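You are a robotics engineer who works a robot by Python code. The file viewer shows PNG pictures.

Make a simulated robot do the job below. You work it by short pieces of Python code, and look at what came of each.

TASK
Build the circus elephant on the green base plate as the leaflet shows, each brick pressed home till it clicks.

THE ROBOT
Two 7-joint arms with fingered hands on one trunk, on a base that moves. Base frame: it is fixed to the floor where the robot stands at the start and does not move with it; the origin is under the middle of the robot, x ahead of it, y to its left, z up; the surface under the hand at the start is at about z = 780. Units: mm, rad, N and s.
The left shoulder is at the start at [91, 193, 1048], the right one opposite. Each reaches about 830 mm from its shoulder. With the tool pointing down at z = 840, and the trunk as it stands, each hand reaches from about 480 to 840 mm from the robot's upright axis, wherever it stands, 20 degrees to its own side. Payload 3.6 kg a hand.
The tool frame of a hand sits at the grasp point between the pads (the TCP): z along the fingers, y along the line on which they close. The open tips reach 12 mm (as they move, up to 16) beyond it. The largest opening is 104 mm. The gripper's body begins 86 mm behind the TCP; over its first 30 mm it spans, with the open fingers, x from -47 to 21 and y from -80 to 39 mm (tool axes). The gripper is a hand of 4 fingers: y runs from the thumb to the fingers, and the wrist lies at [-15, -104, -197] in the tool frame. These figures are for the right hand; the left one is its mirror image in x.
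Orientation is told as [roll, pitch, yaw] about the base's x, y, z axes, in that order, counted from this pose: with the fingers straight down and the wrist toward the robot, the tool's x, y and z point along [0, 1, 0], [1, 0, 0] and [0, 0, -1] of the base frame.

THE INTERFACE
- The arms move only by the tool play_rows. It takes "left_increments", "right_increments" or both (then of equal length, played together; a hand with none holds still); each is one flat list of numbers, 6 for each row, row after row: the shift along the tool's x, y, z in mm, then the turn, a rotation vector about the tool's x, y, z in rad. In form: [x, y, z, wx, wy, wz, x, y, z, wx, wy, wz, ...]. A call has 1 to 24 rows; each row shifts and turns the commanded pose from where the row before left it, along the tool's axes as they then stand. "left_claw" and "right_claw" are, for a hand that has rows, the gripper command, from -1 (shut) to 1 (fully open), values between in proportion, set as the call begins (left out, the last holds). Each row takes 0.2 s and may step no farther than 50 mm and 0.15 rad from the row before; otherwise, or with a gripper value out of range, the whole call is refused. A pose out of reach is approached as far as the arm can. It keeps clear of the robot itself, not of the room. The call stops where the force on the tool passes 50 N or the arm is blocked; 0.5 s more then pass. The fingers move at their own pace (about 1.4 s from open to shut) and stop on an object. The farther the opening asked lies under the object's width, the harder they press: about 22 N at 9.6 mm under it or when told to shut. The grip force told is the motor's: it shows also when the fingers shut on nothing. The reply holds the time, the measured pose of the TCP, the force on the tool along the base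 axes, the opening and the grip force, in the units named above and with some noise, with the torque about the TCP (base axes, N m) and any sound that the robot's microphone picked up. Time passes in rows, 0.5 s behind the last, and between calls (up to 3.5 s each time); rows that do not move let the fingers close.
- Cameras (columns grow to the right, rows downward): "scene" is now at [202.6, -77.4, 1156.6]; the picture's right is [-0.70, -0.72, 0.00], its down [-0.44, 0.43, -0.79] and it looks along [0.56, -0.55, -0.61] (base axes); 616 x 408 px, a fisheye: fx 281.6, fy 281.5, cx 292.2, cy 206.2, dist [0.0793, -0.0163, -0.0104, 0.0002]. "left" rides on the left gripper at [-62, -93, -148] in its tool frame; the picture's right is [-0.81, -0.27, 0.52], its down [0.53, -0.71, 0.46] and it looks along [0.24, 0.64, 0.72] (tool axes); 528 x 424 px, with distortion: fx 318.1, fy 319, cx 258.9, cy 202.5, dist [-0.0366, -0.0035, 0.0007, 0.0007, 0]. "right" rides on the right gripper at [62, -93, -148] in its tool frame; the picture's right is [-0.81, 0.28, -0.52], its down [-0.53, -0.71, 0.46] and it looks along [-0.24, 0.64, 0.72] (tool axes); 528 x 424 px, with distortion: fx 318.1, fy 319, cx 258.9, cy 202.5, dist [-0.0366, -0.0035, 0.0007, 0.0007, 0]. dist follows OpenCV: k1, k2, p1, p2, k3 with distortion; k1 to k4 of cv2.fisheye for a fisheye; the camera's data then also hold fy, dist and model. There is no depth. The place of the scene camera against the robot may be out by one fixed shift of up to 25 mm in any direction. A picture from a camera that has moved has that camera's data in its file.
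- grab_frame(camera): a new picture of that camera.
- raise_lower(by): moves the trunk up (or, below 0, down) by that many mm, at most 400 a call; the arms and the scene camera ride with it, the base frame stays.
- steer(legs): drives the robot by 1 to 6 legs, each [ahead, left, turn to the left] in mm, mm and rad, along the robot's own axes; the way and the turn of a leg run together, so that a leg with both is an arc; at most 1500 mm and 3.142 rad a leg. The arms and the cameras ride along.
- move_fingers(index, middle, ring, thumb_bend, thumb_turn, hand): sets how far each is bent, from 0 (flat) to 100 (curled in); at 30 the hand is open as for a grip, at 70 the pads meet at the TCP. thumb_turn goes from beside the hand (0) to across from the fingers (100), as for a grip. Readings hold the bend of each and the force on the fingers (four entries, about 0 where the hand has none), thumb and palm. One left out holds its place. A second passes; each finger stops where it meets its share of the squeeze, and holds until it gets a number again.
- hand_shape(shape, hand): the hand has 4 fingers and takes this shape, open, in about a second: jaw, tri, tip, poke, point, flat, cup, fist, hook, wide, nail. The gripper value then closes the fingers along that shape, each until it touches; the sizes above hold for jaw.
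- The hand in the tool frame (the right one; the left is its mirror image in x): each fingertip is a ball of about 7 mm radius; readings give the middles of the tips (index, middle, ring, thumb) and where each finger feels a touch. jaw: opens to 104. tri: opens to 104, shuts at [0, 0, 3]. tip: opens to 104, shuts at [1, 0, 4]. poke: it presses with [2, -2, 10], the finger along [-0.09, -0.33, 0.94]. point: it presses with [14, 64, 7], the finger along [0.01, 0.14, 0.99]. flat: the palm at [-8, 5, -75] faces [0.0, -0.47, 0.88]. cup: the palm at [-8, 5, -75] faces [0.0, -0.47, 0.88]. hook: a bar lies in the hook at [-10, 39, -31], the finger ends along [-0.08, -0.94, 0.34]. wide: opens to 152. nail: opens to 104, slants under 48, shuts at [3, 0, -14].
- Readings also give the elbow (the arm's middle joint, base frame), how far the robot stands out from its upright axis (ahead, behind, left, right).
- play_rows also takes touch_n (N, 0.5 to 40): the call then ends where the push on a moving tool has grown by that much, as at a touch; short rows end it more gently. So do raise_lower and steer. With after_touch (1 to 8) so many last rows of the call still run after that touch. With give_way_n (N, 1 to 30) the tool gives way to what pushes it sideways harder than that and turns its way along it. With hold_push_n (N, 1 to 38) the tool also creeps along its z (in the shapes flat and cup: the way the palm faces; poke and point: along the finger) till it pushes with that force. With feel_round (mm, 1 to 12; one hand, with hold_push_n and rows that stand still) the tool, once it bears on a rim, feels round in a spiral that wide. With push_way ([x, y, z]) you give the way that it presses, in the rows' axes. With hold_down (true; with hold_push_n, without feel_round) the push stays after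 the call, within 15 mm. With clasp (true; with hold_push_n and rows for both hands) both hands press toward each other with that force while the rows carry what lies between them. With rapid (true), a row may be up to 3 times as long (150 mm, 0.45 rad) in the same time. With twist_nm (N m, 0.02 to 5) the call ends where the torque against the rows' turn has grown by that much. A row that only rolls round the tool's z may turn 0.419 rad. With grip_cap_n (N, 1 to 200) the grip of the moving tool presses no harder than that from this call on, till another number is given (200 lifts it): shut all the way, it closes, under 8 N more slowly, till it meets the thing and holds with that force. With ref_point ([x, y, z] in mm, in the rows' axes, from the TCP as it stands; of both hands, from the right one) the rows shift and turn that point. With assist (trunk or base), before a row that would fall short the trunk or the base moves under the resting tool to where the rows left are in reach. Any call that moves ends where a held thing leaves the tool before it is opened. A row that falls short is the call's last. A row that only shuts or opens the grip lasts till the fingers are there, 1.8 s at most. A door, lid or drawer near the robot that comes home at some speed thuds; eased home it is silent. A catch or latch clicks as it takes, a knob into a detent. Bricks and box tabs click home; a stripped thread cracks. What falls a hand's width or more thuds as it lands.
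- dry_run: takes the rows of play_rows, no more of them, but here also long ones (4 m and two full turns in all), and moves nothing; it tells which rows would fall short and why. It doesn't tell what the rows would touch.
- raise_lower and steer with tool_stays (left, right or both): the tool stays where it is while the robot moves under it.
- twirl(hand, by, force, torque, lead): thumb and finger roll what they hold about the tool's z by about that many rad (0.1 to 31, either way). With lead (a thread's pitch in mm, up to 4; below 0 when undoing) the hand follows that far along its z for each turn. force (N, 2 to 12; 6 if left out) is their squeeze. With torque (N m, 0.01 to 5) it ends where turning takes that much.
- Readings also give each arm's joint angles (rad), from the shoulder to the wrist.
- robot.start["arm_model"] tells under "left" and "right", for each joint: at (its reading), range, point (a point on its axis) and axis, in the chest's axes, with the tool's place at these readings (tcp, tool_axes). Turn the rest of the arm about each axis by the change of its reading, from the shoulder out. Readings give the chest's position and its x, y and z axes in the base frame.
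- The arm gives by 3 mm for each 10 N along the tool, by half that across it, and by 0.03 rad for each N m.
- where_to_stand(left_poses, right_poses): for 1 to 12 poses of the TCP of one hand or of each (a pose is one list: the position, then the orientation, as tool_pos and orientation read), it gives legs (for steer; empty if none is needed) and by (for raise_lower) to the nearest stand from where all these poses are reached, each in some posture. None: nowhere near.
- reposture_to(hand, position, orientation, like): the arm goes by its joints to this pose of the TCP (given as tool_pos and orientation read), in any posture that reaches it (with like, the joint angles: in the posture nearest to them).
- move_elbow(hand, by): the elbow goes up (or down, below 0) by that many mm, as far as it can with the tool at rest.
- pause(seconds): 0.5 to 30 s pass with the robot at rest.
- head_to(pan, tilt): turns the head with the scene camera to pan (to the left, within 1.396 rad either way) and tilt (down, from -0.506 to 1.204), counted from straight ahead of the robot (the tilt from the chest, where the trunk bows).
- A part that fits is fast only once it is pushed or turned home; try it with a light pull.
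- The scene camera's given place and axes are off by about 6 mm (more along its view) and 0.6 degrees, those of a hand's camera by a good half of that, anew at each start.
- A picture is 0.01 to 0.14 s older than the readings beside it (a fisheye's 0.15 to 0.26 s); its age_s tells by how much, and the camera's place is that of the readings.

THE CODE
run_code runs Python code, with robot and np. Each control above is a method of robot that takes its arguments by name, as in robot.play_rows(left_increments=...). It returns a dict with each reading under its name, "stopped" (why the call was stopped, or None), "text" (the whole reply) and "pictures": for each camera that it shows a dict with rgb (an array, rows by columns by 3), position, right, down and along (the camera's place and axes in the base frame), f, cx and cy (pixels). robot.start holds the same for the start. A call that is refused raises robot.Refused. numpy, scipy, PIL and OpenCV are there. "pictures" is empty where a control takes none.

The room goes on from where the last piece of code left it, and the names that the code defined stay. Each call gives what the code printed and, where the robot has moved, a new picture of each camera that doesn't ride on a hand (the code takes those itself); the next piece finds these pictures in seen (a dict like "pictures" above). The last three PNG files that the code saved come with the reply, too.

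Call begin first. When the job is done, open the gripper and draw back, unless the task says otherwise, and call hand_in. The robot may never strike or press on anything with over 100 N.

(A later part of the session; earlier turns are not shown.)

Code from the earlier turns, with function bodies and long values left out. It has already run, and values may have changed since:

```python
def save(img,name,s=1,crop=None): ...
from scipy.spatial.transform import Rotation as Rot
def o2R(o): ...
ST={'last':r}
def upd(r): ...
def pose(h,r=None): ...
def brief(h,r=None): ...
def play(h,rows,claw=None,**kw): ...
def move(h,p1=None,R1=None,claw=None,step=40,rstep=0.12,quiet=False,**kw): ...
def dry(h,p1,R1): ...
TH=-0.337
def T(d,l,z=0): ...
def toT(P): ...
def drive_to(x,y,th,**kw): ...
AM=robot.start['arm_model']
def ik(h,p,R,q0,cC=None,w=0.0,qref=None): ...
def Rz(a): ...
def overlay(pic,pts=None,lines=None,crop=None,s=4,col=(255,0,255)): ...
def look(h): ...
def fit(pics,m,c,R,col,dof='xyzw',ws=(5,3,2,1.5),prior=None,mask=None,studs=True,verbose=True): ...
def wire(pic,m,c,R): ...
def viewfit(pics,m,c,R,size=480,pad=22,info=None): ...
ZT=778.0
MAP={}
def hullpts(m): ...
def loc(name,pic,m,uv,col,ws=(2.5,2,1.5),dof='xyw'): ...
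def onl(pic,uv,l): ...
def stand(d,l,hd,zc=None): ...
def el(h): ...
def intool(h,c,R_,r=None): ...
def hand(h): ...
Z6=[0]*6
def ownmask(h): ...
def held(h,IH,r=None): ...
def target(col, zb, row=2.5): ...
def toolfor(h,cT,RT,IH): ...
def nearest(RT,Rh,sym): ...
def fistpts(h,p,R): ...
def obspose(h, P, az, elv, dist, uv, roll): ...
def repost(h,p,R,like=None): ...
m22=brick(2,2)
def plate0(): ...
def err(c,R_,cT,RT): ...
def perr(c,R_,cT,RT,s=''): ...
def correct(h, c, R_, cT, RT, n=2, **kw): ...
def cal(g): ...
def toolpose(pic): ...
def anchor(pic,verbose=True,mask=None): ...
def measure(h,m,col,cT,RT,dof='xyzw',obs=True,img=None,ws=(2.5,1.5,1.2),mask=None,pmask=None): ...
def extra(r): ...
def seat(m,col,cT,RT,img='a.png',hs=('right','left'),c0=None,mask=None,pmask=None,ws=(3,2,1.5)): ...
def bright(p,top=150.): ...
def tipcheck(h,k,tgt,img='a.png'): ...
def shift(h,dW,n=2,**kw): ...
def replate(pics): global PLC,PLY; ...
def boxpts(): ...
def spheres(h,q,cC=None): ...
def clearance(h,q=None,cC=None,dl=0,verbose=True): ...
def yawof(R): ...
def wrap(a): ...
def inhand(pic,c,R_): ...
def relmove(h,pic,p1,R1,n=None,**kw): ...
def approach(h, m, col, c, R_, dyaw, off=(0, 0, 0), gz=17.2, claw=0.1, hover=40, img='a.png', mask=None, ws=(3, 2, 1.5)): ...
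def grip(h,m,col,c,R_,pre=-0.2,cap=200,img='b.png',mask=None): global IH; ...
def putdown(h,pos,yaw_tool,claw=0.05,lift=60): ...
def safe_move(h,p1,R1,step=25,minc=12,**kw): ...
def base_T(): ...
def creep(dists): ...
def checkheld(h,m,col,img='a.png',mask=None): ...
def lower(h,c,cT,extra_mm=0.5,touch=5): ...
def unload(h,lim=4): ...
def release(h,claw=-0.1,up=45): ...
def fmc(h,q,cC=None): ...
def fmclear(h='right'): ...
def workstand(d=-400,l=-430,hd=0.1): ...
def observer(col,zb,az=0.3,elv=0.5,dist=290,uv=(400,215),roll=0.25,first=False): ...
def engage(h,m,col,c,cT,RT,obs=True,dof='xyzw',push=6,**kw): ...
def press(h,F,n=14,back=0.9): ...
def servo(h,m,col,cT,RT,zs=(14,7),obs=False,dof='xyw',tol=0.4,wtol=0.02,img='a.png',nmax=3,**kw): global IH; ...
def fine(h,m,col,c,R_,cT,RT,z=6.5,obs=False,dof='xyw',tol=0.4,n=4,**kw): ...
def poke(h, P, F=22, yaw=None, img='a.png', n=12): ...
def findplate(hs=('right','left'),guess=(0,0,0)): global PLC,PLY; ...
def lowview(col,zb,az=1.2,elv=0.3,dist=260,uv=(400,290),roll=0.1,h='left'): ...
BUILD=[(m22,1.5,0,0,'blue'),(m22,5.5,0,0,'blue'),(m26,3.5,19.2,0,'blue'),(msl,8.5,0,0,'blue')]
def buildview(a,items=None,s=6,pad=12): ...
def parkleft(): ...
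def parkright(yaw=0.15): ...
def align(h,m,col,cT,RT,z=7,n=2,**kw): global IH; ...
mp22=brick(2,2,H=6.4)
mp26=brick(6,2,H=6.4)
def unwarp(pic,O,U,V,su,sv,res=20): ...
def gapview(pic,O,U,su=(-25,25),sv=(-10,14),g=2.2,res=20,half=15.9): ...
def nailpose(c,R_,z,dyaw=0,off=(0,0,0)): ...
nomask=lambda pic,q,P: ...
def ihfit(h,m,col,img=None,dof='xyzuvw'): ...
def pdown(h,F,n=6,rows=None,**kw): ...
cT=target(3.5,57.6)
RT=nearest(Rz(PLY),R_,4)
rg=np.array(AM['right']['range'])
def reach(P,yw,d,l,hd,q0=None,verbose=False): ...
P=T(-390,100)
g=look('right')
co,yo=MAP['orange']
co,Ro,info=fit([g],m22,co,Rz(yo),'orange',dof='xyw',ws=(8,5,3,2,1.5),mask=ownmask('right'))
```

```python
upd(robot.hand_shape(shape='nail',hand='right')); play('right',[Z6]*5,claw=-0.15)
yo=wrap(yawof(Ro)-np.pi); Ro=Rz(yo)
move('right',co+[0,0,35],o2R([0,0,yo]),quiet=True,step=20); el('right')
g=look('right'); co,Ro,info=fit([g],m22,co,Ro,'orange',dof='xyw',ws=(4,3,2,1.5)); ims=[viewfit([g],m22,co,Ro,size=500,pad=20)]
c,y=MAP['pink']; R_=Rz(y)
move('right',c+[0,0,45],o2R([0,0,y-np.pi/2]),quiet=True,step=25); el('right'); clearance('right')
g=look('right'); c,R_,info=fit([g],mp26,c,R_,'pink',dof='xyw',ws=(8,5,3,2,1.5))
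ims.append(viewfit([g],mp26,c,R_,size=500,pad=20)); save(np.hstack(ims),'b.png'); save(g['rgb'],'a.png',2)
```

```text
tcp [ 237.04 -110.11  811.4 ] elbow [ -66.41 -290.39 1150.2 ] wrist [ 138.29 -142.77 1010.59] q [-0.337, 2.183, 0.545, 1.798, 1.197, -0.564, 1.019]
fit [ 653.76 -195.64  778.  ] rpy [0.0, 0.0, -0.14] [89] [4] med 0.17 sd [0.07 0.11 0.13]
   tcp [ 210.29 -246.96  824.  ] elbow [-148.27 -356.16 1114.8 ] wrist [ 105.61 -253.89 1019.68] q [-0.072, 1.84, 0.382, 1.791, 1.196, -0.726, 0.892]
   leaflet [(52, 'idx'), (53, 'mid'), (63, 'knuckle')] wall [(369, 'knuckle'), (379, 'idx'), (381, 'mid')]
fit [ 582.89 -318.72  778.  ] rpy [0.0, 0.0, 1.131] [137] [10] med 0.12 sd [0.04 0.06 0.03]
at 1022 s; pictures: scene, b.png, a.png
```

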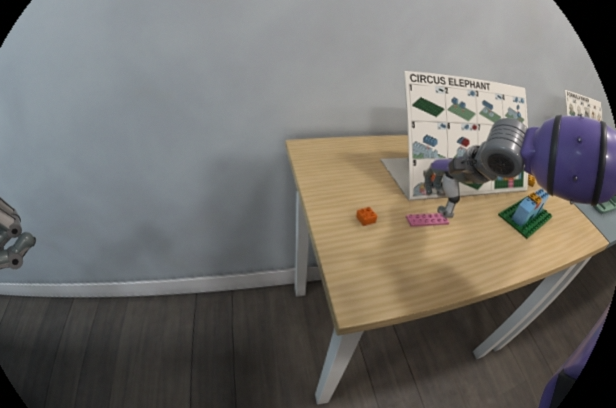

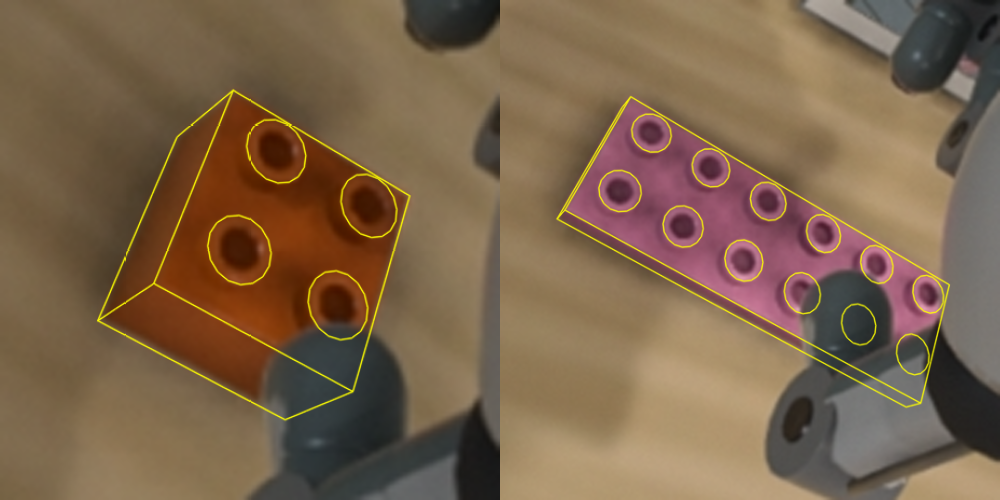

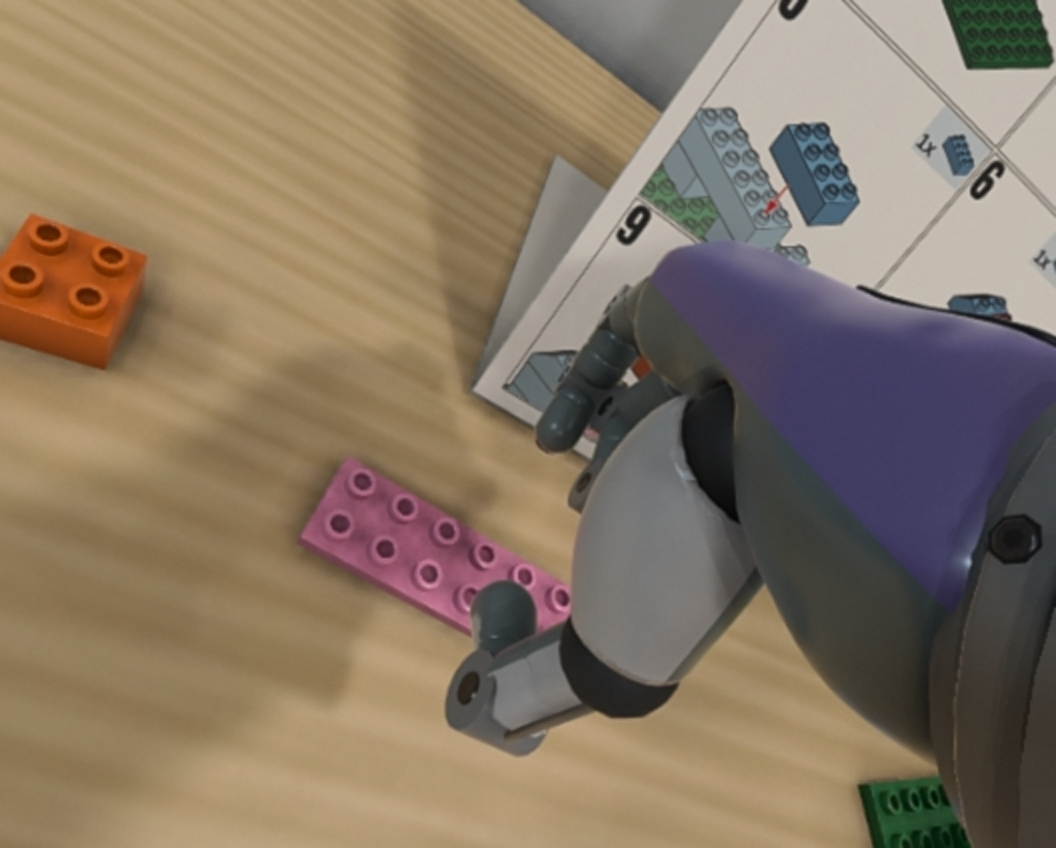

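```python
NM=np.array([-0.3,-0.7,0])
r=relmove('right',g,*nailpose(c,R_,12,-np.pi/2),touch_n=3); print(r['stopped'])
g=look('right'); c,R_,info=fit([g],mp26,c,R_,'pink',dof='xyw',ws=(4,3,2,1.5))
r=relmove('right',g,*nailpose(c,R_,0,-np.pi/2),touch_n=2.5); brief('right')
g=look('right'); c,R_,info=fit([g],mp26,c,R_,'pink',dof='xyw',ws=(4,3,2,1.5)); ih=inhand(g,c,R_)[0]; print(ih)
d=ih-NM; play('right',[[d[0]*0.7,d[1]*0.7,0.5,0,0,0]])
r=shift('right',[0,0,-6],n=12,touch_n=2); brief('right')
r=play('right',[Z6]*7,hold_push_n=3); brief('right'); hand('right'); print(r.get('right_touch'))
g=look('right'); c,R_,info=fit([g],mp26,c,R_,'pink',dof='xyw',ws=(4,3,2,1.5)); print(inhand(g,c,R_)[0])
save(viewfit([bright(g)],mp26,c,R_,size=800,pad=25),'a.png')
```

```text
None
fit [ 583.29 -318.2   778.  ] rpy [0.0, 0.0, 1.13] [104] [9] med 0.15 sd [0.06 0.06 0.05]
right t 1025.3 pos [582.6, -318.0, 776.9] o [-0.004, 0.009, -0.445] F [-0.3, 0.1, -0.2] M [0.0, 0.0, -0.01] w 44.7 g 0.1 stopped None []
fit [ 583.14 -318.5   778.  ] rpy [0.0, 0.0, 1.133] [125] [8] med 0.21 sd [0.05 0.08 0.05]
[ 0.12 -0.17 -0.65]
right t 1028.8 pos [583.8, -319.0, 773.5] o [-0.004, 0.006, -0.443] F [0.4, 0.3, 1.2] M [0.02, -0.02, 0.0] w 44.7 g 0.0 stopped None []
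right t 1030.7 pos [583.7, -319.7, 774.6] o [-0.003, 0.002, -0.444] F [-0.2, -0.7, 4.5] M [-0.03, -0.14, -0.03] w 43.5 g 0.1 stopped None []
   w 43.5 g 0.1 tips [[1.3, 29.2, -12.7], [-8.5, -3.4, -46.9], [-24.8, -6.8, -56.0], [2.2, -31.1, -14.4]] ff [4.2, 0.0, 0.1, 0.0, 0.1, 0.0] F [-0.2, -0.7, 4.5] None
[[4.7, 25.2, -5.9], None, None, None]
fit [ 582.93 -318.71  778.  ] rpy [0.0, 0.0, 1.134] [114] [8] med 0.20 sd [0.06 0.08 0.05]
[ 0.35 -1.56 -3.9 ]
at 1031 s; pictures: scene, a.png
```

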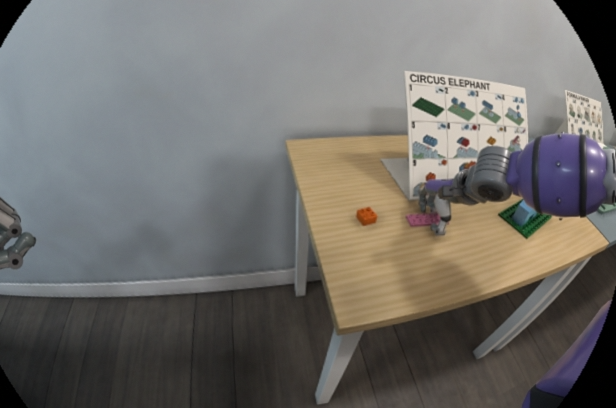

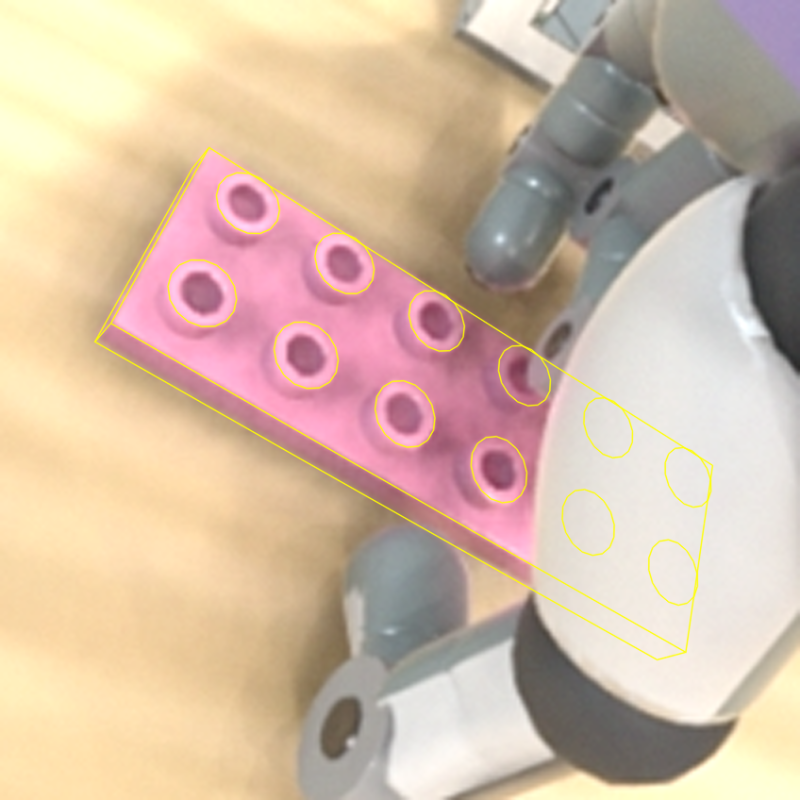

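```python
r=play('right',[[0,0,0,-0.009,0,0]]*2+[Z6]*3,hold_push_n=3.5); hand('right'); print(r.get('right_touch'))
r=play('right',[Z6]*8,claw=-1,grip_cap_n=6,hold_push_n=3.5); brief('right'); hand('right'); print(r.get('right_touch'))
g=look('right'); c,R_,info=fit([g],mp26,c,R_,'pink',dof='xyw',ws=(4,3,2,1.5)); IH=inhand(g,c,R_); print(IH[0])
r=shift('right',[0,0,10],n=3); brief('right'); hand('right')
g,c6,R6=ihfit('right',mp26,'pink','a.png')
```

```text
w 44.6 g 0.0 tips [[0.8, 30.0, -13.8], [-8.5, -3.4, -46.9], [-24.8, -6.8, -56.0], [0.9, -30.6, -13.9]] ff [1.9, 0.0, 0.1, 0.0, 2.9, 0.1] F [-1.9, -0.1, 5.0] None
[[4.0, 27.1, -6.3], None, None, [-2.1, -25.4, -7.9]]
right t 1034.5 pos [583.0, -319.7, 774.5] o [-0.002, -0.015, -0.445] F [-1.5, 0.6, 6.8] M [0.01, 0.06, 0.02] w 26.8 g 5.8 stopped None []
   w 26.8 g 5.8 tips [[3.6, 18.7, -14.3], [-8.2, -2.7, -54.7], [-25.1, -6.5, -62.3], [1.9, -25.3, -15.0]] ff [8.5, 0.0, 0.1, 0.0, 11.6, 0.0] F [-1.5, 0.6, 6.8] None
[[1.2, 13.2, -9.7], None, None, [0.2, -20.6, -8.9]]
fit [ 580.69 -317.46  778.  ] rpy [0.0, 0.0, 1.153] [104] [8] med 0.17 sd [0.07 0.07 0.05]
[ 0.39 -2.89 -4.18]
right t 1035.9 pos [583.3, -319.4, 781.8] o [-0.002, -0.015, -0.445] F [0.1, 0.2, -0.4] M [-0.01, 0.0, -0.02] w 25.7 g 6.0 stopped None []
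   w 25.7 g 6.0 tips [[3.6, 18.0, -12.8], [-8.6, -3.1, -59.1], [-25.8, -4.8, -66.0], [2.0, -23.8, -14.3]] ff [6.4, 0.0, 0.0, 0.0, 6.5, 0.0] F [0.1, 0.2, -0.4] None
  shift in tool [-0.18  0.16  1.  ] rot mrad [-28. -74.   4.] [105] [8] [[-0.1, 12.5, -9.0], None, None, [0.5, -19.3, -9.1]]
at 1036 s; pictures: scene, a.png
```

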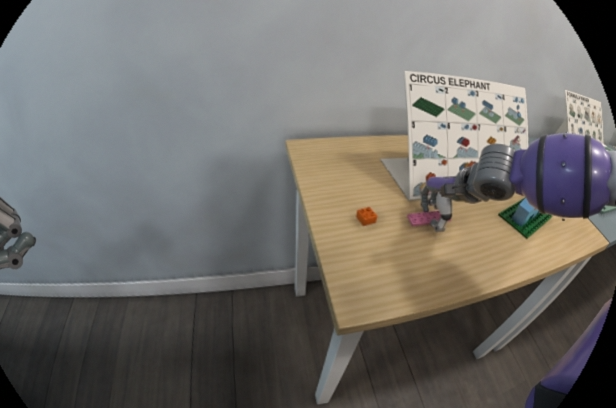

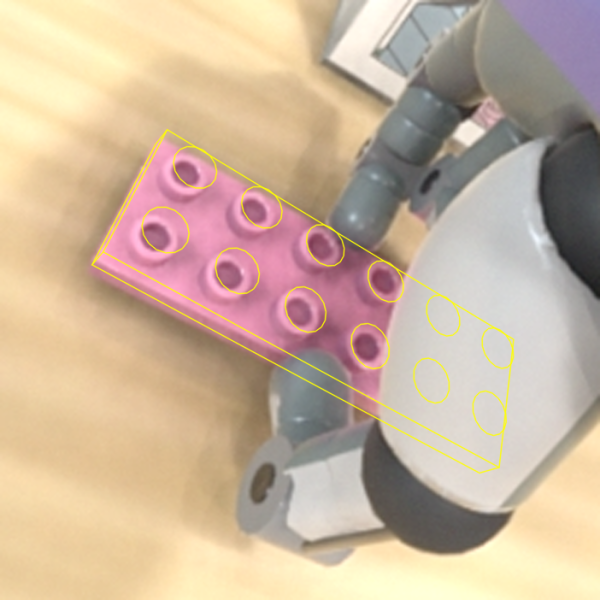

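```python
IH=inhand(g,c6,R6)
oT=co+[0,0,19.2]; oR=Rz(yawof(Ro)+np.pi/2)
shift('right',[0,0,42],n=4)
p,Rt=toolfor('right',oT+[0,0,27],oR,IH)
r=move('right',p,Rt,step=25); hand('right')
g,c6,R6=ihfit('right',mp26,'pink',None); IH=inhand(g,c6,R6)
co2,Ro2,info=fit([g],m22,co,Ro,'orange',dof='xyw',ws=(4,3,2,1.5))
print('pink-orange',Ro.T@(c6-oT),Rot.from_matrix(oR.T@R6).as_rotvec().round(3))
save(overlay(bright(g),None,wire(g,mp26,c6,R6)+wire(g,m22,co,Ro),(120,130,400,380),3,col=(255,255,0)),'a.png')
```

```text
right t 1039.5 pos [654.6, -194.8, 820.9] o [0.078, 0.016, -0.162] F [0.1, 0.2, -0.7] M [0.01, -0.01, -0.01] w 25.7 g 5.9 stopped None []
   w 25.7 g 5.9 tips [[3.6, 18.0, -12.8], [-8.6, -3.1, -59.1], [-25.8, -4.8, -66.0], [2.0, -23.8, -14.3]] ff [6.4, 0.0, 0.1, 0.0, 6.3, 0.0] F [0.1, 0.2, -0.7] None
  shift in tool [-0.18  0.02  0.23] rot mrad [ -6. -34.  -1.] [87] [8] [[-0.2, 13.4, -8.5], None, None, [-0.4, -18.9, -9.0]] 
fit [ 653.99 -195.83  778.  ] rpy [0.0, 0.0, -0.143] [50] [0] med 0.06 sd [0.09 0.14 0.17]
pink-orange [-2.9   0.41 26.2 ] [-0.01  0.03  0.  ]
at 1040 s; pictures: scene, a.png
```

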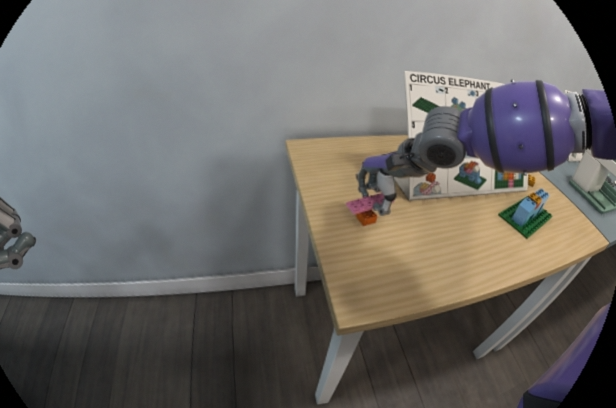

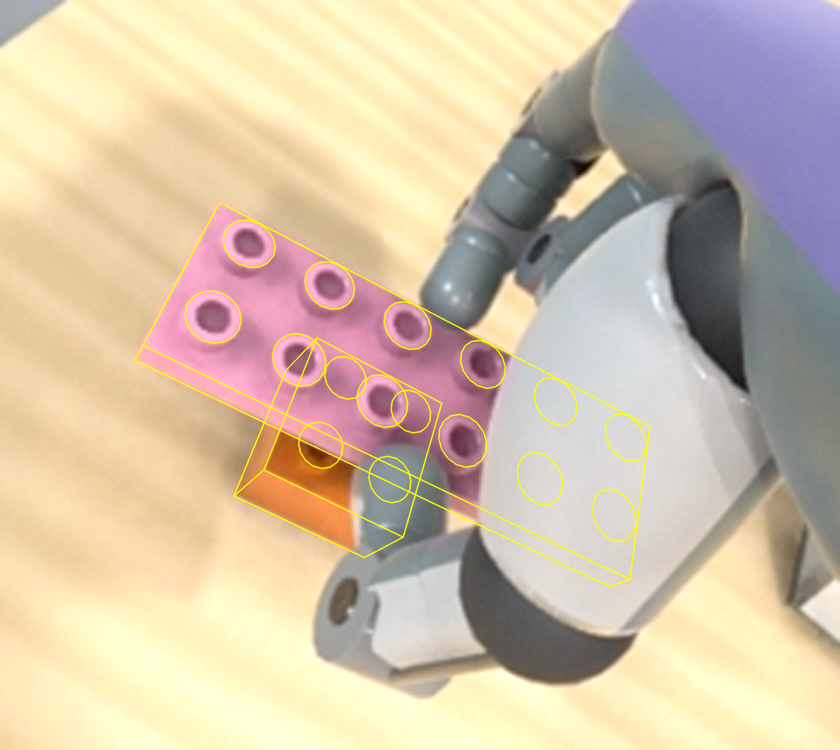

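```python
r=correct('right',c6,R6,oT+[0,0,8],oR,n=4,touch_n=2); print(r['stopped'])
g,c6,R6=ihfit('right',mp26,'pink',None); IH=inhand(g,c6,R6)
co2,Ro2,info=fit([g],m22,co,Ro,'orange',dof='xy',ws=(3,2,1.5))
print('pink-orange',Ro.T@(c6-oT),Ro.T@(co2-co),Rot.from_matrix(oR.T@R6).as_rotvec().round(3))
save(overlay(bright(g),None,wire(g,mp26,c6,R6)+wire(g,m22,co,Ro),(120,130,400,380),3,col=(255,255,0)),'a.png')
```

```text
None
  shift in tool [-0.62 -0.23 -0.29] rot mrad [ 22.  -7. -51.] [100] [8] [[0.4, 13.7, -9.0], None, None, [-2.2, -18.8, -8.4]] 
fit [ 654.38 -196.19  778.  ] rpy [0.0, 0.0, -0.14] [37] [0] med 0.05 sd [0.07 0.19]
pink-orange [ 1.08 -1.67  8.56] [ 0.69 -0.46  0.  ] [0.01 0.01 0.06]
at 1042 s; pictures: scene, a.png
```

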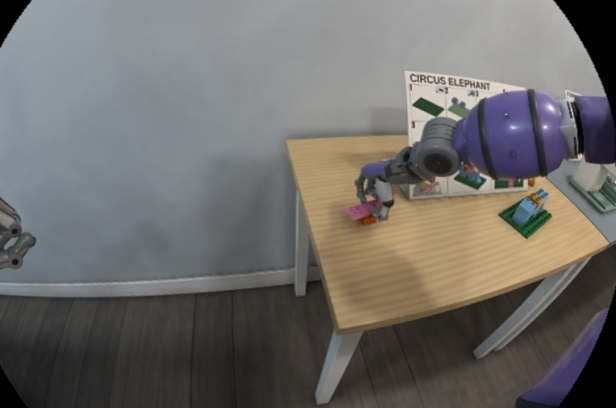

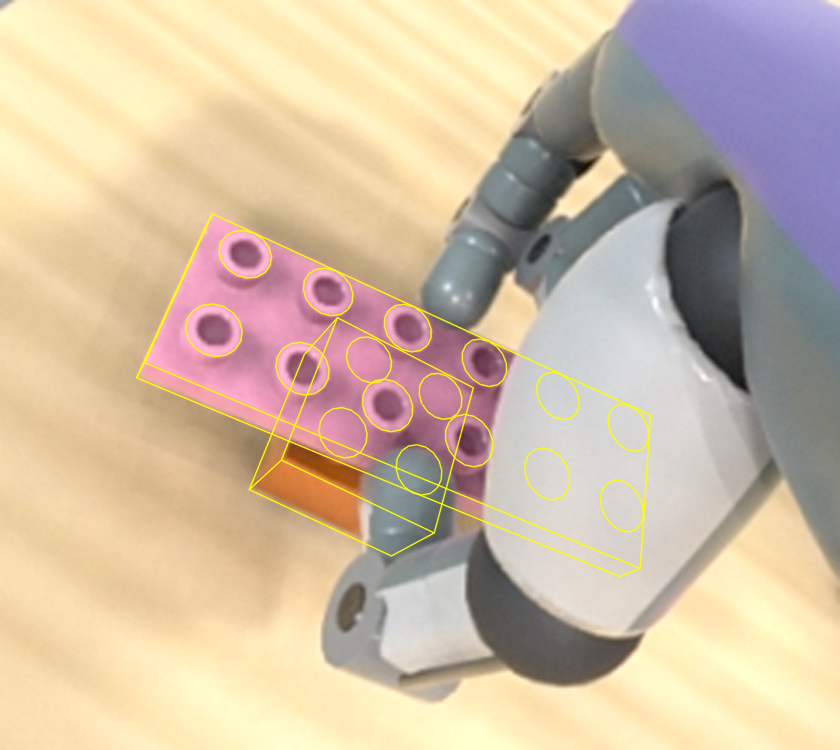

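```python
oT2=co2+[0,0,19.2]
r=correct('right',c6,R6,oT2+[0,0,6.5],oR,n=2,touch_n=2); print(r['stopped'])
r=shift('right',[0,0,-4],n=10,touch_n=1.6); brief('right')
g,c6,R6=ihfit('right',mp26,'pink',None)
print('pink-orange',Ro.T@(c6-oT2),Rot.from_matrix(oR.T@R6).as_rotvec().round(3))
save(overlay(bright(g),None,wire(g,mp26,c6,R6)+wire(g,m22,co2,Ro),(120,130,400,380),3,col=(255,255,0)),'a.png')
```

```text
None
right t 1044.7 pos [658.5, -196.1, 797.1] o [0.121, 0.004, -0.211] F [0.6, -0.5, 0.7] M [0.01, -0.01, 0.04] w 26.1 g 6.4 stopped None []
  shift in tool [ 0.73  0.17 -0.09] rot mrad [23.  4. 37.] [106] [8] [[0.3, 13.3, -8.9], None, None, [-1.0, -18.1, -8.5]] 
pink-orange [0.46 0.87 2.97] [ 0.03 -0.01 -0.03]
at 1045 s; pictures: scene, a.png
```

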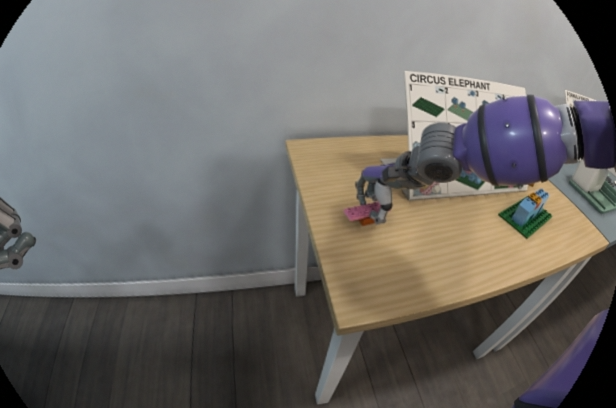

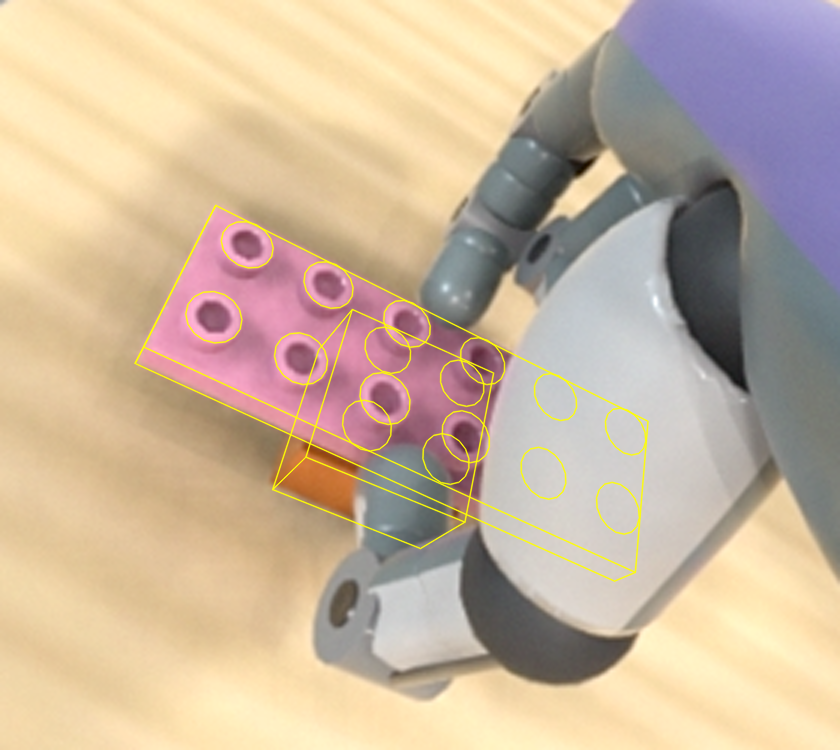

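```python
r=play('right',[Z6]*5,claw=-0.12); print(extra(r)); hand('right')
r=shift('right',[0,0,45],n=5); print(extra(r))
g=look('right'); c,R_,info=fit([g],mp26,oT2+[0,0,3.8],oR,'pink',dof='xyuvw',ws=(4,3,2,1.5))
co2,Ro2,info=fit([g],m22,co,Ro,'orange',dof='xy',ws=(3,2,1.5))
print('pink-orange',Ro.T@(c-co2),Rot.from_matrix(oR.T@R_).as_rotvec().round(3))
save(overlay(bright(g),None,wire(g,mp26,c,R_)+wire(g,m22,co2,Ro),(100,160,380,400),3,col=(255,255,0)),'a.png')
```

```text
{'stopped': None, 'stops so far': 2}
   w 46.3 g 0.0 tips [[1.1, 29.9, -14.4], [-9.7, -3.2, -47.4], [-25.6, -7.3, -55.0], [0.6, -30.8, -15.1]] ff [0.0, 0.0, 0.0, 0.0, 0.1, 0.0] F [0.8, 0.3, -0.2] None
{'stopped': None, 'stops so far': 2}
fit [ 653.5  -194.77  801.  ] rpy [0.026, -0.008, 1.394] [109] [8] med 0.08 sd [0.06 0.11 0.18 0.14 0.09]
fit [ 654.22 -194.73  778.  ] rpy [0.0, 0.0, -0.14] [41] [0] med 0.26 sd [0.14 0.23]
pink-orange [-0.71 -0.14 23.  ] [ 0.03 -0.01 -0.04]
at 1049 s; pictures: scene, a.png
```

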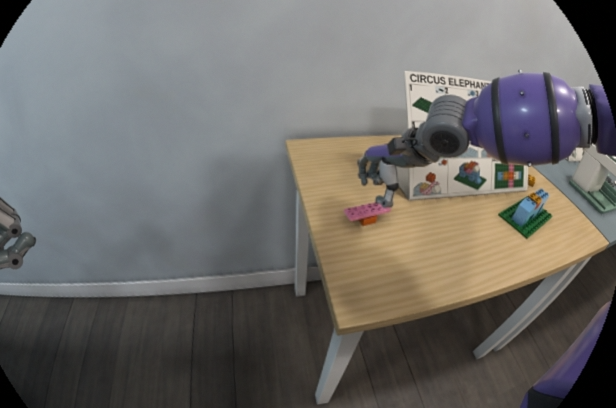

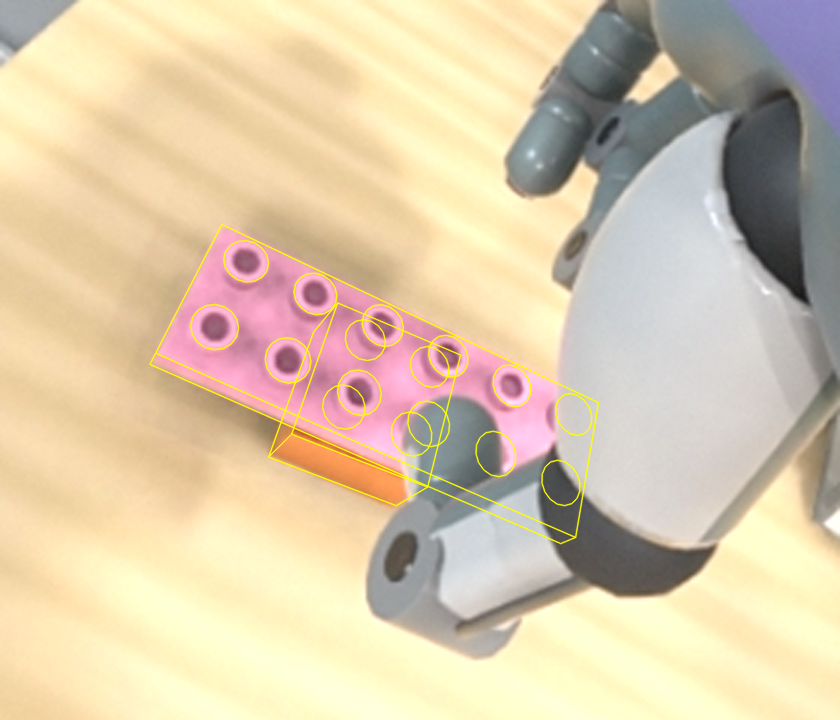

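```python
cP,RP=c.copy(),R_.copy()
parkright(yaw=0.5); upd(robot.hand_shape(shape='tri',hand='right')); play('right',[Z6]*2,claw=1,grip_cap_n=200); hand('right')
P=T(-395,-80); drive_to(P[0],P[1],TH+0.55); upd(robot.head_to(pan=-0.6,tilt=0.7))
Rw=o2R([0,0,yawof(RP)]); _=dry('right',cP+[0,0,60],Rw); el('right'); clearance('right')
```

```text
tcp [124.21 -21.86 920.1 ] elbow [-122.94 -316.56 1181.4 ] wrist [  49.82  -94.53 1118.11] q [0.03, 2.084, 0.599, 2.18, 1.573, -0.714, 0.534]
   w 103.1 g 0.0 tips [[9.6, 57.2, 3.2], [-8.9, 59.1, 4.8], [-25.6, -7.3, -55.0], [0.8, -60.3, 2.5]] ff [0.0, 0.0, 0.1, 0.0, 0.0, 0.1] F [-0.6, 0.4, -1.0] None
[69.6, 41.3, 0.204] None
every row is in reach
right fingertips at the last pose, as now bent (base frame): [[654.0, -136.0, 857.0], [672.0, -138.0, 856.0], [676.0, -206.0, 915.0], [642.0, -254.0, 858.0]]
   tcp [129.08   3.58 920.7 ] elbow [  14.28 -361.94 1187.  ] wrist [  88.95  -92.66 1116.97] q [0.026, 2.087, 0.6, 2.175, 1.585, -0.716, 0.531]
   leaflet [(300, 'tht'), (300, 'ring'), (302, 'palm2')] wall [(460, 'knuckle'), (460, 'ring'), (463, 'palm2')]
at 1058 s; pictures: scene
```

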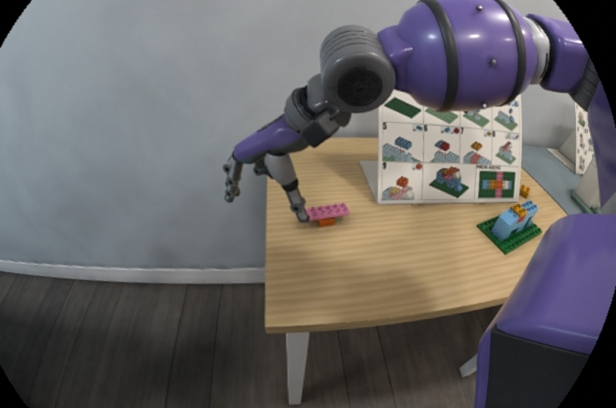

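```python
r=move('right',T(200,-70,900),o2R([0,0,TH+1.4]),step=25); el('right'); clearance('right')
r=move('right',cP+[0,0,50],Rw,step=20); el('right'); clearance('right')
g=look('right'); c,R_,info=fit([g],mp26,cP,RP,'pink',dof='xyw',ws=(8,5,3,2,1.5),mask=ownmask('right'))
c,R_,info=fit([g],mp26,c,R_,'pink',dof='xyuvw',ws=(2,1.5),mask=ownmask('right'))
co3,Ro3,info=fit([g],m22,co2+(c-cP),Ro,'orange',dof='xyw',ws=(3,2,1.5))
save(overlay(bright(g),None,wire(g,mp26,c,R_)+wire(g,m22,co3,Ro3),(100,160,380,400),3,col=(255,255,0)),'a.png')
```

```text
right t 1059.4 pos [631.6, -146.8, 899.9] o [0.003, 0.003, 1.059] F [-0.3, 0.5, 0.1] M [0.03, -0.01, -0.04] w 103.1 g 0.1 stopped None []
   tcp [199.25 -70.9  899.9 ] elbow [  13.74 -395.18 1128.2 ] wrist [ 195.71 -175.32 1096.54] q [-0.138, 1.887, 0.693, 1.805, 2.108, -0.871, -0.562]
   leaflet [(186, 'tht'), (189, 'flange'), (190, 'palm1')] wall [(393, 'ring'), (393, 'palm2'), (397, 'flange')]
right t 1060.7 pos [653.7, -193.6, 851.0] o [-0.003, -0.003, 1.398] F [0.3, -0.8, -0.9] M [0.02, -0.02, 0.02] w 103.1 g 0.1 stopped None []
   tcp [ 235.58 -107.76  851.  ] elbow [  36.58 -372.67 1109.3 ] wrist [ 266.74 -208.46 1047.27] q [-0.435, 1.955, 0.806, 1.456, 2.433, -1.052, -1.271]
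   leaflet [(106, 'flange'), (107, 'wrist'), (113, 'tht')] wall [(327, 'wrist'), (337, 'flange'), (349, 'palm1')]
fit [ 654.41 -195.92  801.  ] rpy [0.026, -0.008, 1.396] [103] [11] med 0.15 sd [0.06 0.07 0.05]
fit [ 654.81 -196.01  801.  ] rpy [-0.008, 0.003, 1.392] [111] [11] med 0.17 sd [0.11 0.07 0.09 0.21 0.04]
fit [ 654.85 -195.75  778.  ] rpy [0.0, 0.0, -0.178] [64] [0] med 0.10 sd [0.12 0.35 0.14]
at 1061 s; pictures: scene, a.png
```

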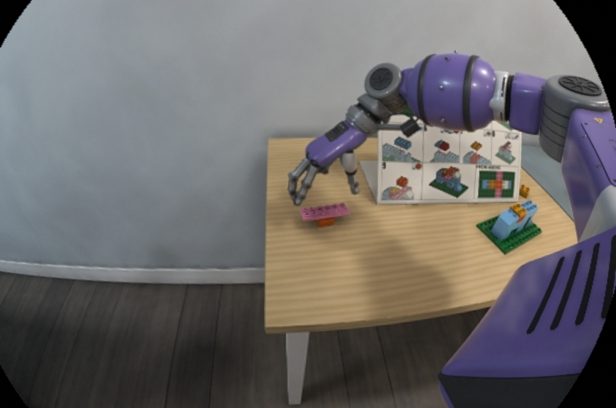

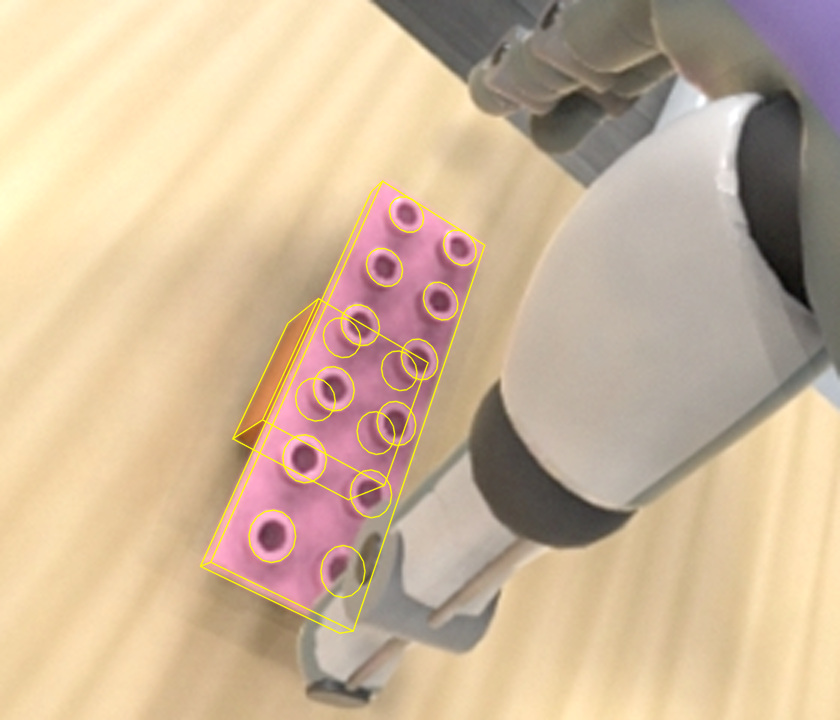

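```python
c[2]=800.7; R_=Rz(yawof(R_)); hand('right')
def endpose(c,R_,z):
    Rt=o2R([0,0,yawof(R_)]); return c+[0,0,z]-Rt@np.array([0.2,-1.2,0]),Rt
for z in (24,13,7.2):
    r=relmove('right',g,*endpose(c,R_,z),touch_n=1.8); print(r['stopped'],r.get('right_touch'))
    g=look('right'); c,R_,info=fit([g],mp26,c,R_,'pink',dof='xyw',ws=(3,2,1.5),mask=ownmask('right')); print(inhand(g,c,R_)[0])
    if r['stopped']: break
save(overlay(bright(g),None,wire(g,mp26,c,R_),(120,130,400,380),3,col=(255,255,0)),'a.png')
```

```text
w 103.1 g 0.1 tips [[9.6, 57.2, 3.2], [-8.9, 59.1, 4.8], [-25.6, -7.3, -55.0], [0.8, -60.3, 2.5]] ff [0.1, 0.0, 0.0, 0.0, 0.0, 0.0] F [-0.6, -0.1, -0.1] None
None None
fit [ 655.41 -195.08  800.7 ] rpy [0.0, 0.0, 1.396] [113] [9] med 0.15 sd [0.05 0.06 0.03]
[ 0.48 -0.62 23.22]
None None
fit [ 654.8  -195.75  800.7 ] rpy [0.0, 0.0, 1.395] [108] [8] med 0.14 sd [0.05 0.05 0.03]
[ 0.77 -0.08 12.68]
None None
fit [ 654.48 -195.76  800.7 ] rpy [0.0, 0.0, 1.394] [100] [8] med 0.12 sd [0.05 0.06 0.03]
[-0.03 -1.32  7.14]
at 1066 s; pictures: scene, a.png
```

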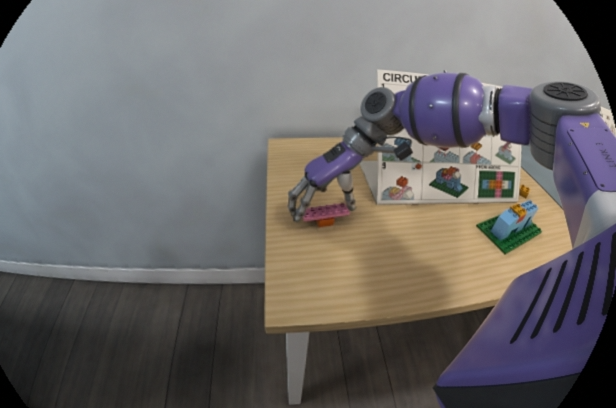

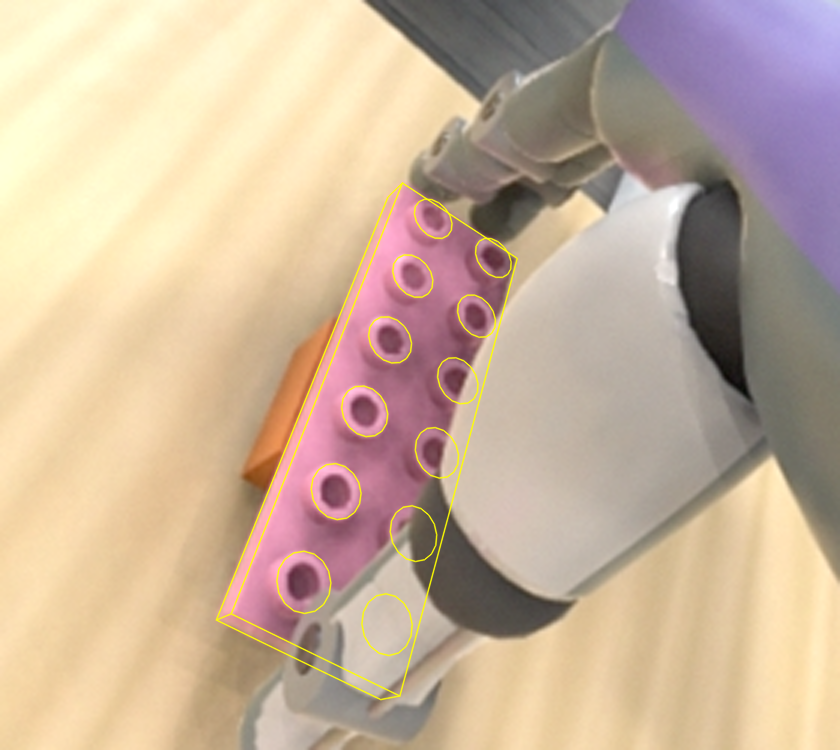

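```python
play('right',[Z6]*2,claw=-1,grip_cap_n=4); hand('right'); print(ST['last'].get('right_touch'))
play('right',[Z6]*4,claw=-1,grip_cap_n=12); hand('right'); print(ST['last'].get('right_touch'))
g=look('right'); c,R_,info=fit([g],mp26,c,R_,'pink',dof='xyuvw',ws=(3,2,1.5),mask=ownmask('right')); IH=inhand(g,c,R_); print(IH[0])
save(overlay(bright(g),None,wire(g,mp26,c,R_),(120,130,400,380),3,col=(255,255,0)),'a.png')
```

```text
w 91.5 g 3.6 tips [[9.5, 53.1, 4.3], [-9.3, 53.4, 4.1], [-24.9, -6.5, -58.0], [0.8, -53.7, 3.1]] ff [3.2, 1.8, 0.0, 0.0, 4.9, 0.1] F [0.0, 0.9, 0.2] None
[[8.3, 48.2, -1.5], [-9.0, 47.3, 4.3], None, [0.9, -48.3, 1.3]]
   w 90.6 g 11.7 tips [[9.5, 53.1, 4.3], [-8.6, 53.4, 4.0], [-25.4, -5.4, -64.8], [-0.3, -53.2, 2.9]] ff [6.7, 5.4, 0.0, 0.1, 12.1, 0.0] F [0.3, 0.4, 0.5] None
[[7.9, 47.6, -0.4], [-8.3, 48.2, 4.0], None, [-0.4, -48.7, 0.8]]
fit [ 654.74 -194.05  800.7 ] rpy [0.038, -0.029, 1.401] [102] [8] med 0.14 sd [0.1  0.07 0.08 0.21 0.04]
[0.03 0.35 7.4 ]
at 1068 s; pictures: scene, a.png
```

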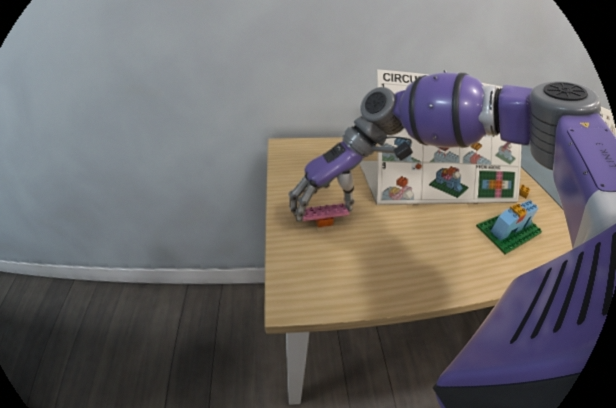

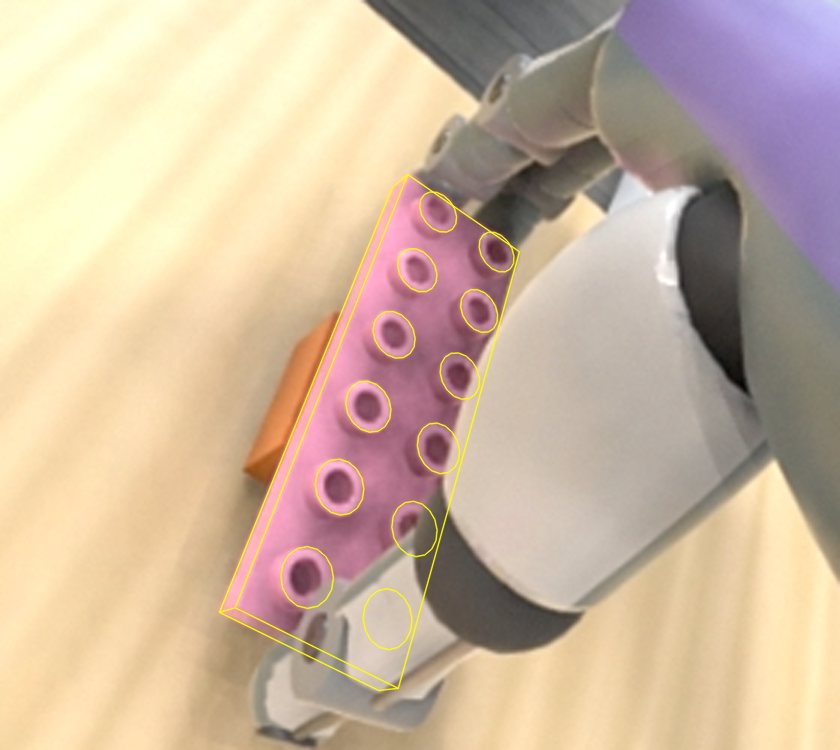

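```python
r=shift('right',[0,0,10],n=5); print(extra(r)); hand('right')
g,c6,R6=ihfit('right',mp26,'pink',None)
upd(robot.pause(seconds=5)); g,c6,R6=ihfit('right',mp26,'pink',None)
co3,Ro3,info=fit([g],m22,co3,Ro3,'orange',dof='xyw',ws=(4,3,2,1.5))
save(overlay(bright(g),None,wire(g,mp26,c6,R6)+wire(g,m22,co3,Ro3),(120,130,400,380),3,col=(255,255,0)),'a.png')
```

```text
{'stopped': None, 'stops so far': 2}
   w 90.6 g 12.0 tips [[9.5, 53.1, 4.3], [-8.6, 53.4, 4.0], [-25.9, -5.1, -64.7], [-0.3, -53.2, 2.9]] ff [6.8, 5.4, 0.0, 0.1, 12.2, 0.1] F [-0.4, 0.2, -0.6] None
  shift in tool [-0.4   0.78  1.41] rot mrad [-22.  18.  -4.] [115] [11] [[8.5, 48.1, -1.5], [-9.0, 47.6, 4.1], None, [-0.3, -48.4, 1.2]] 
  shift in tool [-0.86  0.18  1.28] rot mrad [-18. -15.  -8.] [118] [11] [[9.0, 46.7, -1.0], [-8.4, 47.6, 5.2], None, [0.1, -47.8, 1.3]] 
fit [ 654.46 -197.04  778.  ] rpy [0.0, 0.0, -0.205] [10] [0] med 0.04 sd [0.35 0.77 0.43]
at 1076 s; pictures: scene, a.png
```

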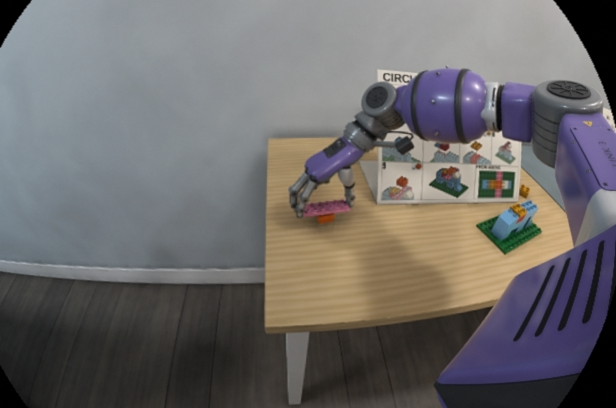

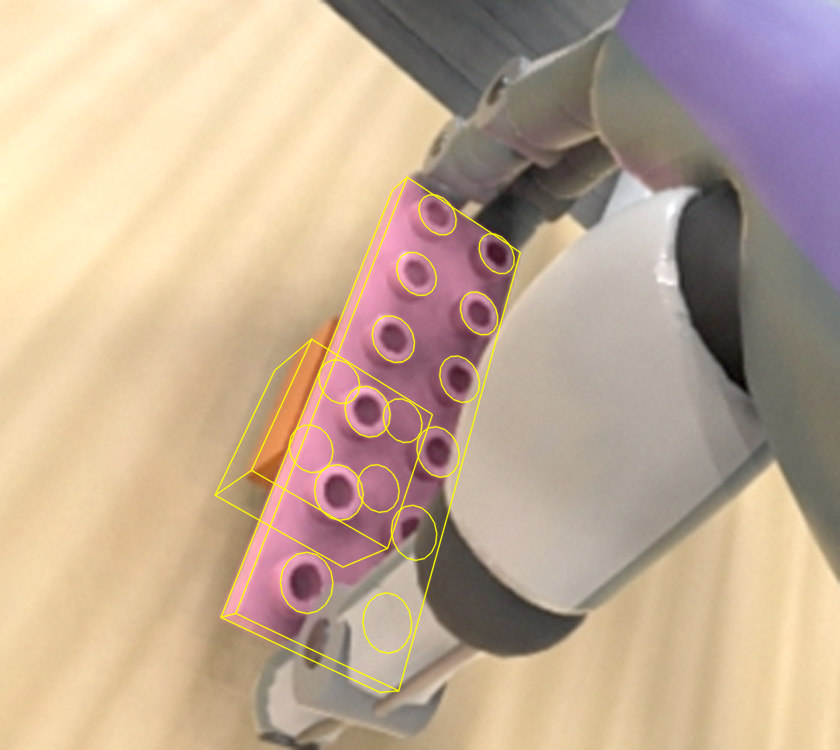

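```python
IH=inhand(g,c6,R6)
cO,RO,info=fit([g],m22,c6-R6[:,2]*22.5,R6,'orange',dof='z',ws=(4,3,2,1.5)); print('orange in pink',R6.T@(cO-c6))
p,_=pose('right')
r=move('right',T(130,-150,p[2]+6),o2R([0,0,TH+1.0]),step=15,rstep=0.08); el('right')
X0,Y0,H0=ST['last']['robot x, y, heading']; P=T(-400,-150)
drive_to(P[0],P[1],TH+0.05,tool_stays='right'); upd(robot.head_to(pan=0,tilt=0.7)); el('right'); clearance('right')
g,c6,R6=ihfit('right',mp26,'pink','a.png')
```

```text
fit [ 655.67 -192.78  786.64] rpy [0.023, -0.046, 1.41] [24] [0] med 0.12 sd [0.3]
orange in pink [ -0.02  -0.01 -22.97]
right t 1078.0 pos [540.4, -199.0, 823.0] o [-0.006, -0.001, 0.672] F [0.9, -0.5, -0.7] M [-0.03, 0.01, -0.01] w 89.8 g 12.1 stopped None []
   tcp [ 130.44 -150.32  823.  ] elbow [ -90.13 -475.55  996.2 ] wrist [  85.25 -245.41 1020.42] q [-0.166, 1.286, 0.768, 2.253, 1.384, -1.031, 0.012]
[38.5, -20.7, -0.287] None
   tcp [ 128.9  -151.07  822.6 ] elbow [ -34.76 -472.37 1150.9 ] wrist [  85.05 -246.31 1020.43] q [-0.553, 2.564, 0.916, 1.887, 1.527, -0.457, 0.394]
   leaflet [(162, 'ring'), (174, 'mid'), (174, 'palm2')] wall [(457, 'knuckle'), (459, 'ring'), (462, 'palm2')]
  shift in tool [ 0.23 -0.22  0.19] rot mrad [ 8. 45.  6.] [138] [11] [[9.1, 47.2, -0.9], [-9.3, 46.3, 4.2], None, [-0.7, -48.2, 1.3]] 
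at 1086 s; pictures: scene, a.png
```

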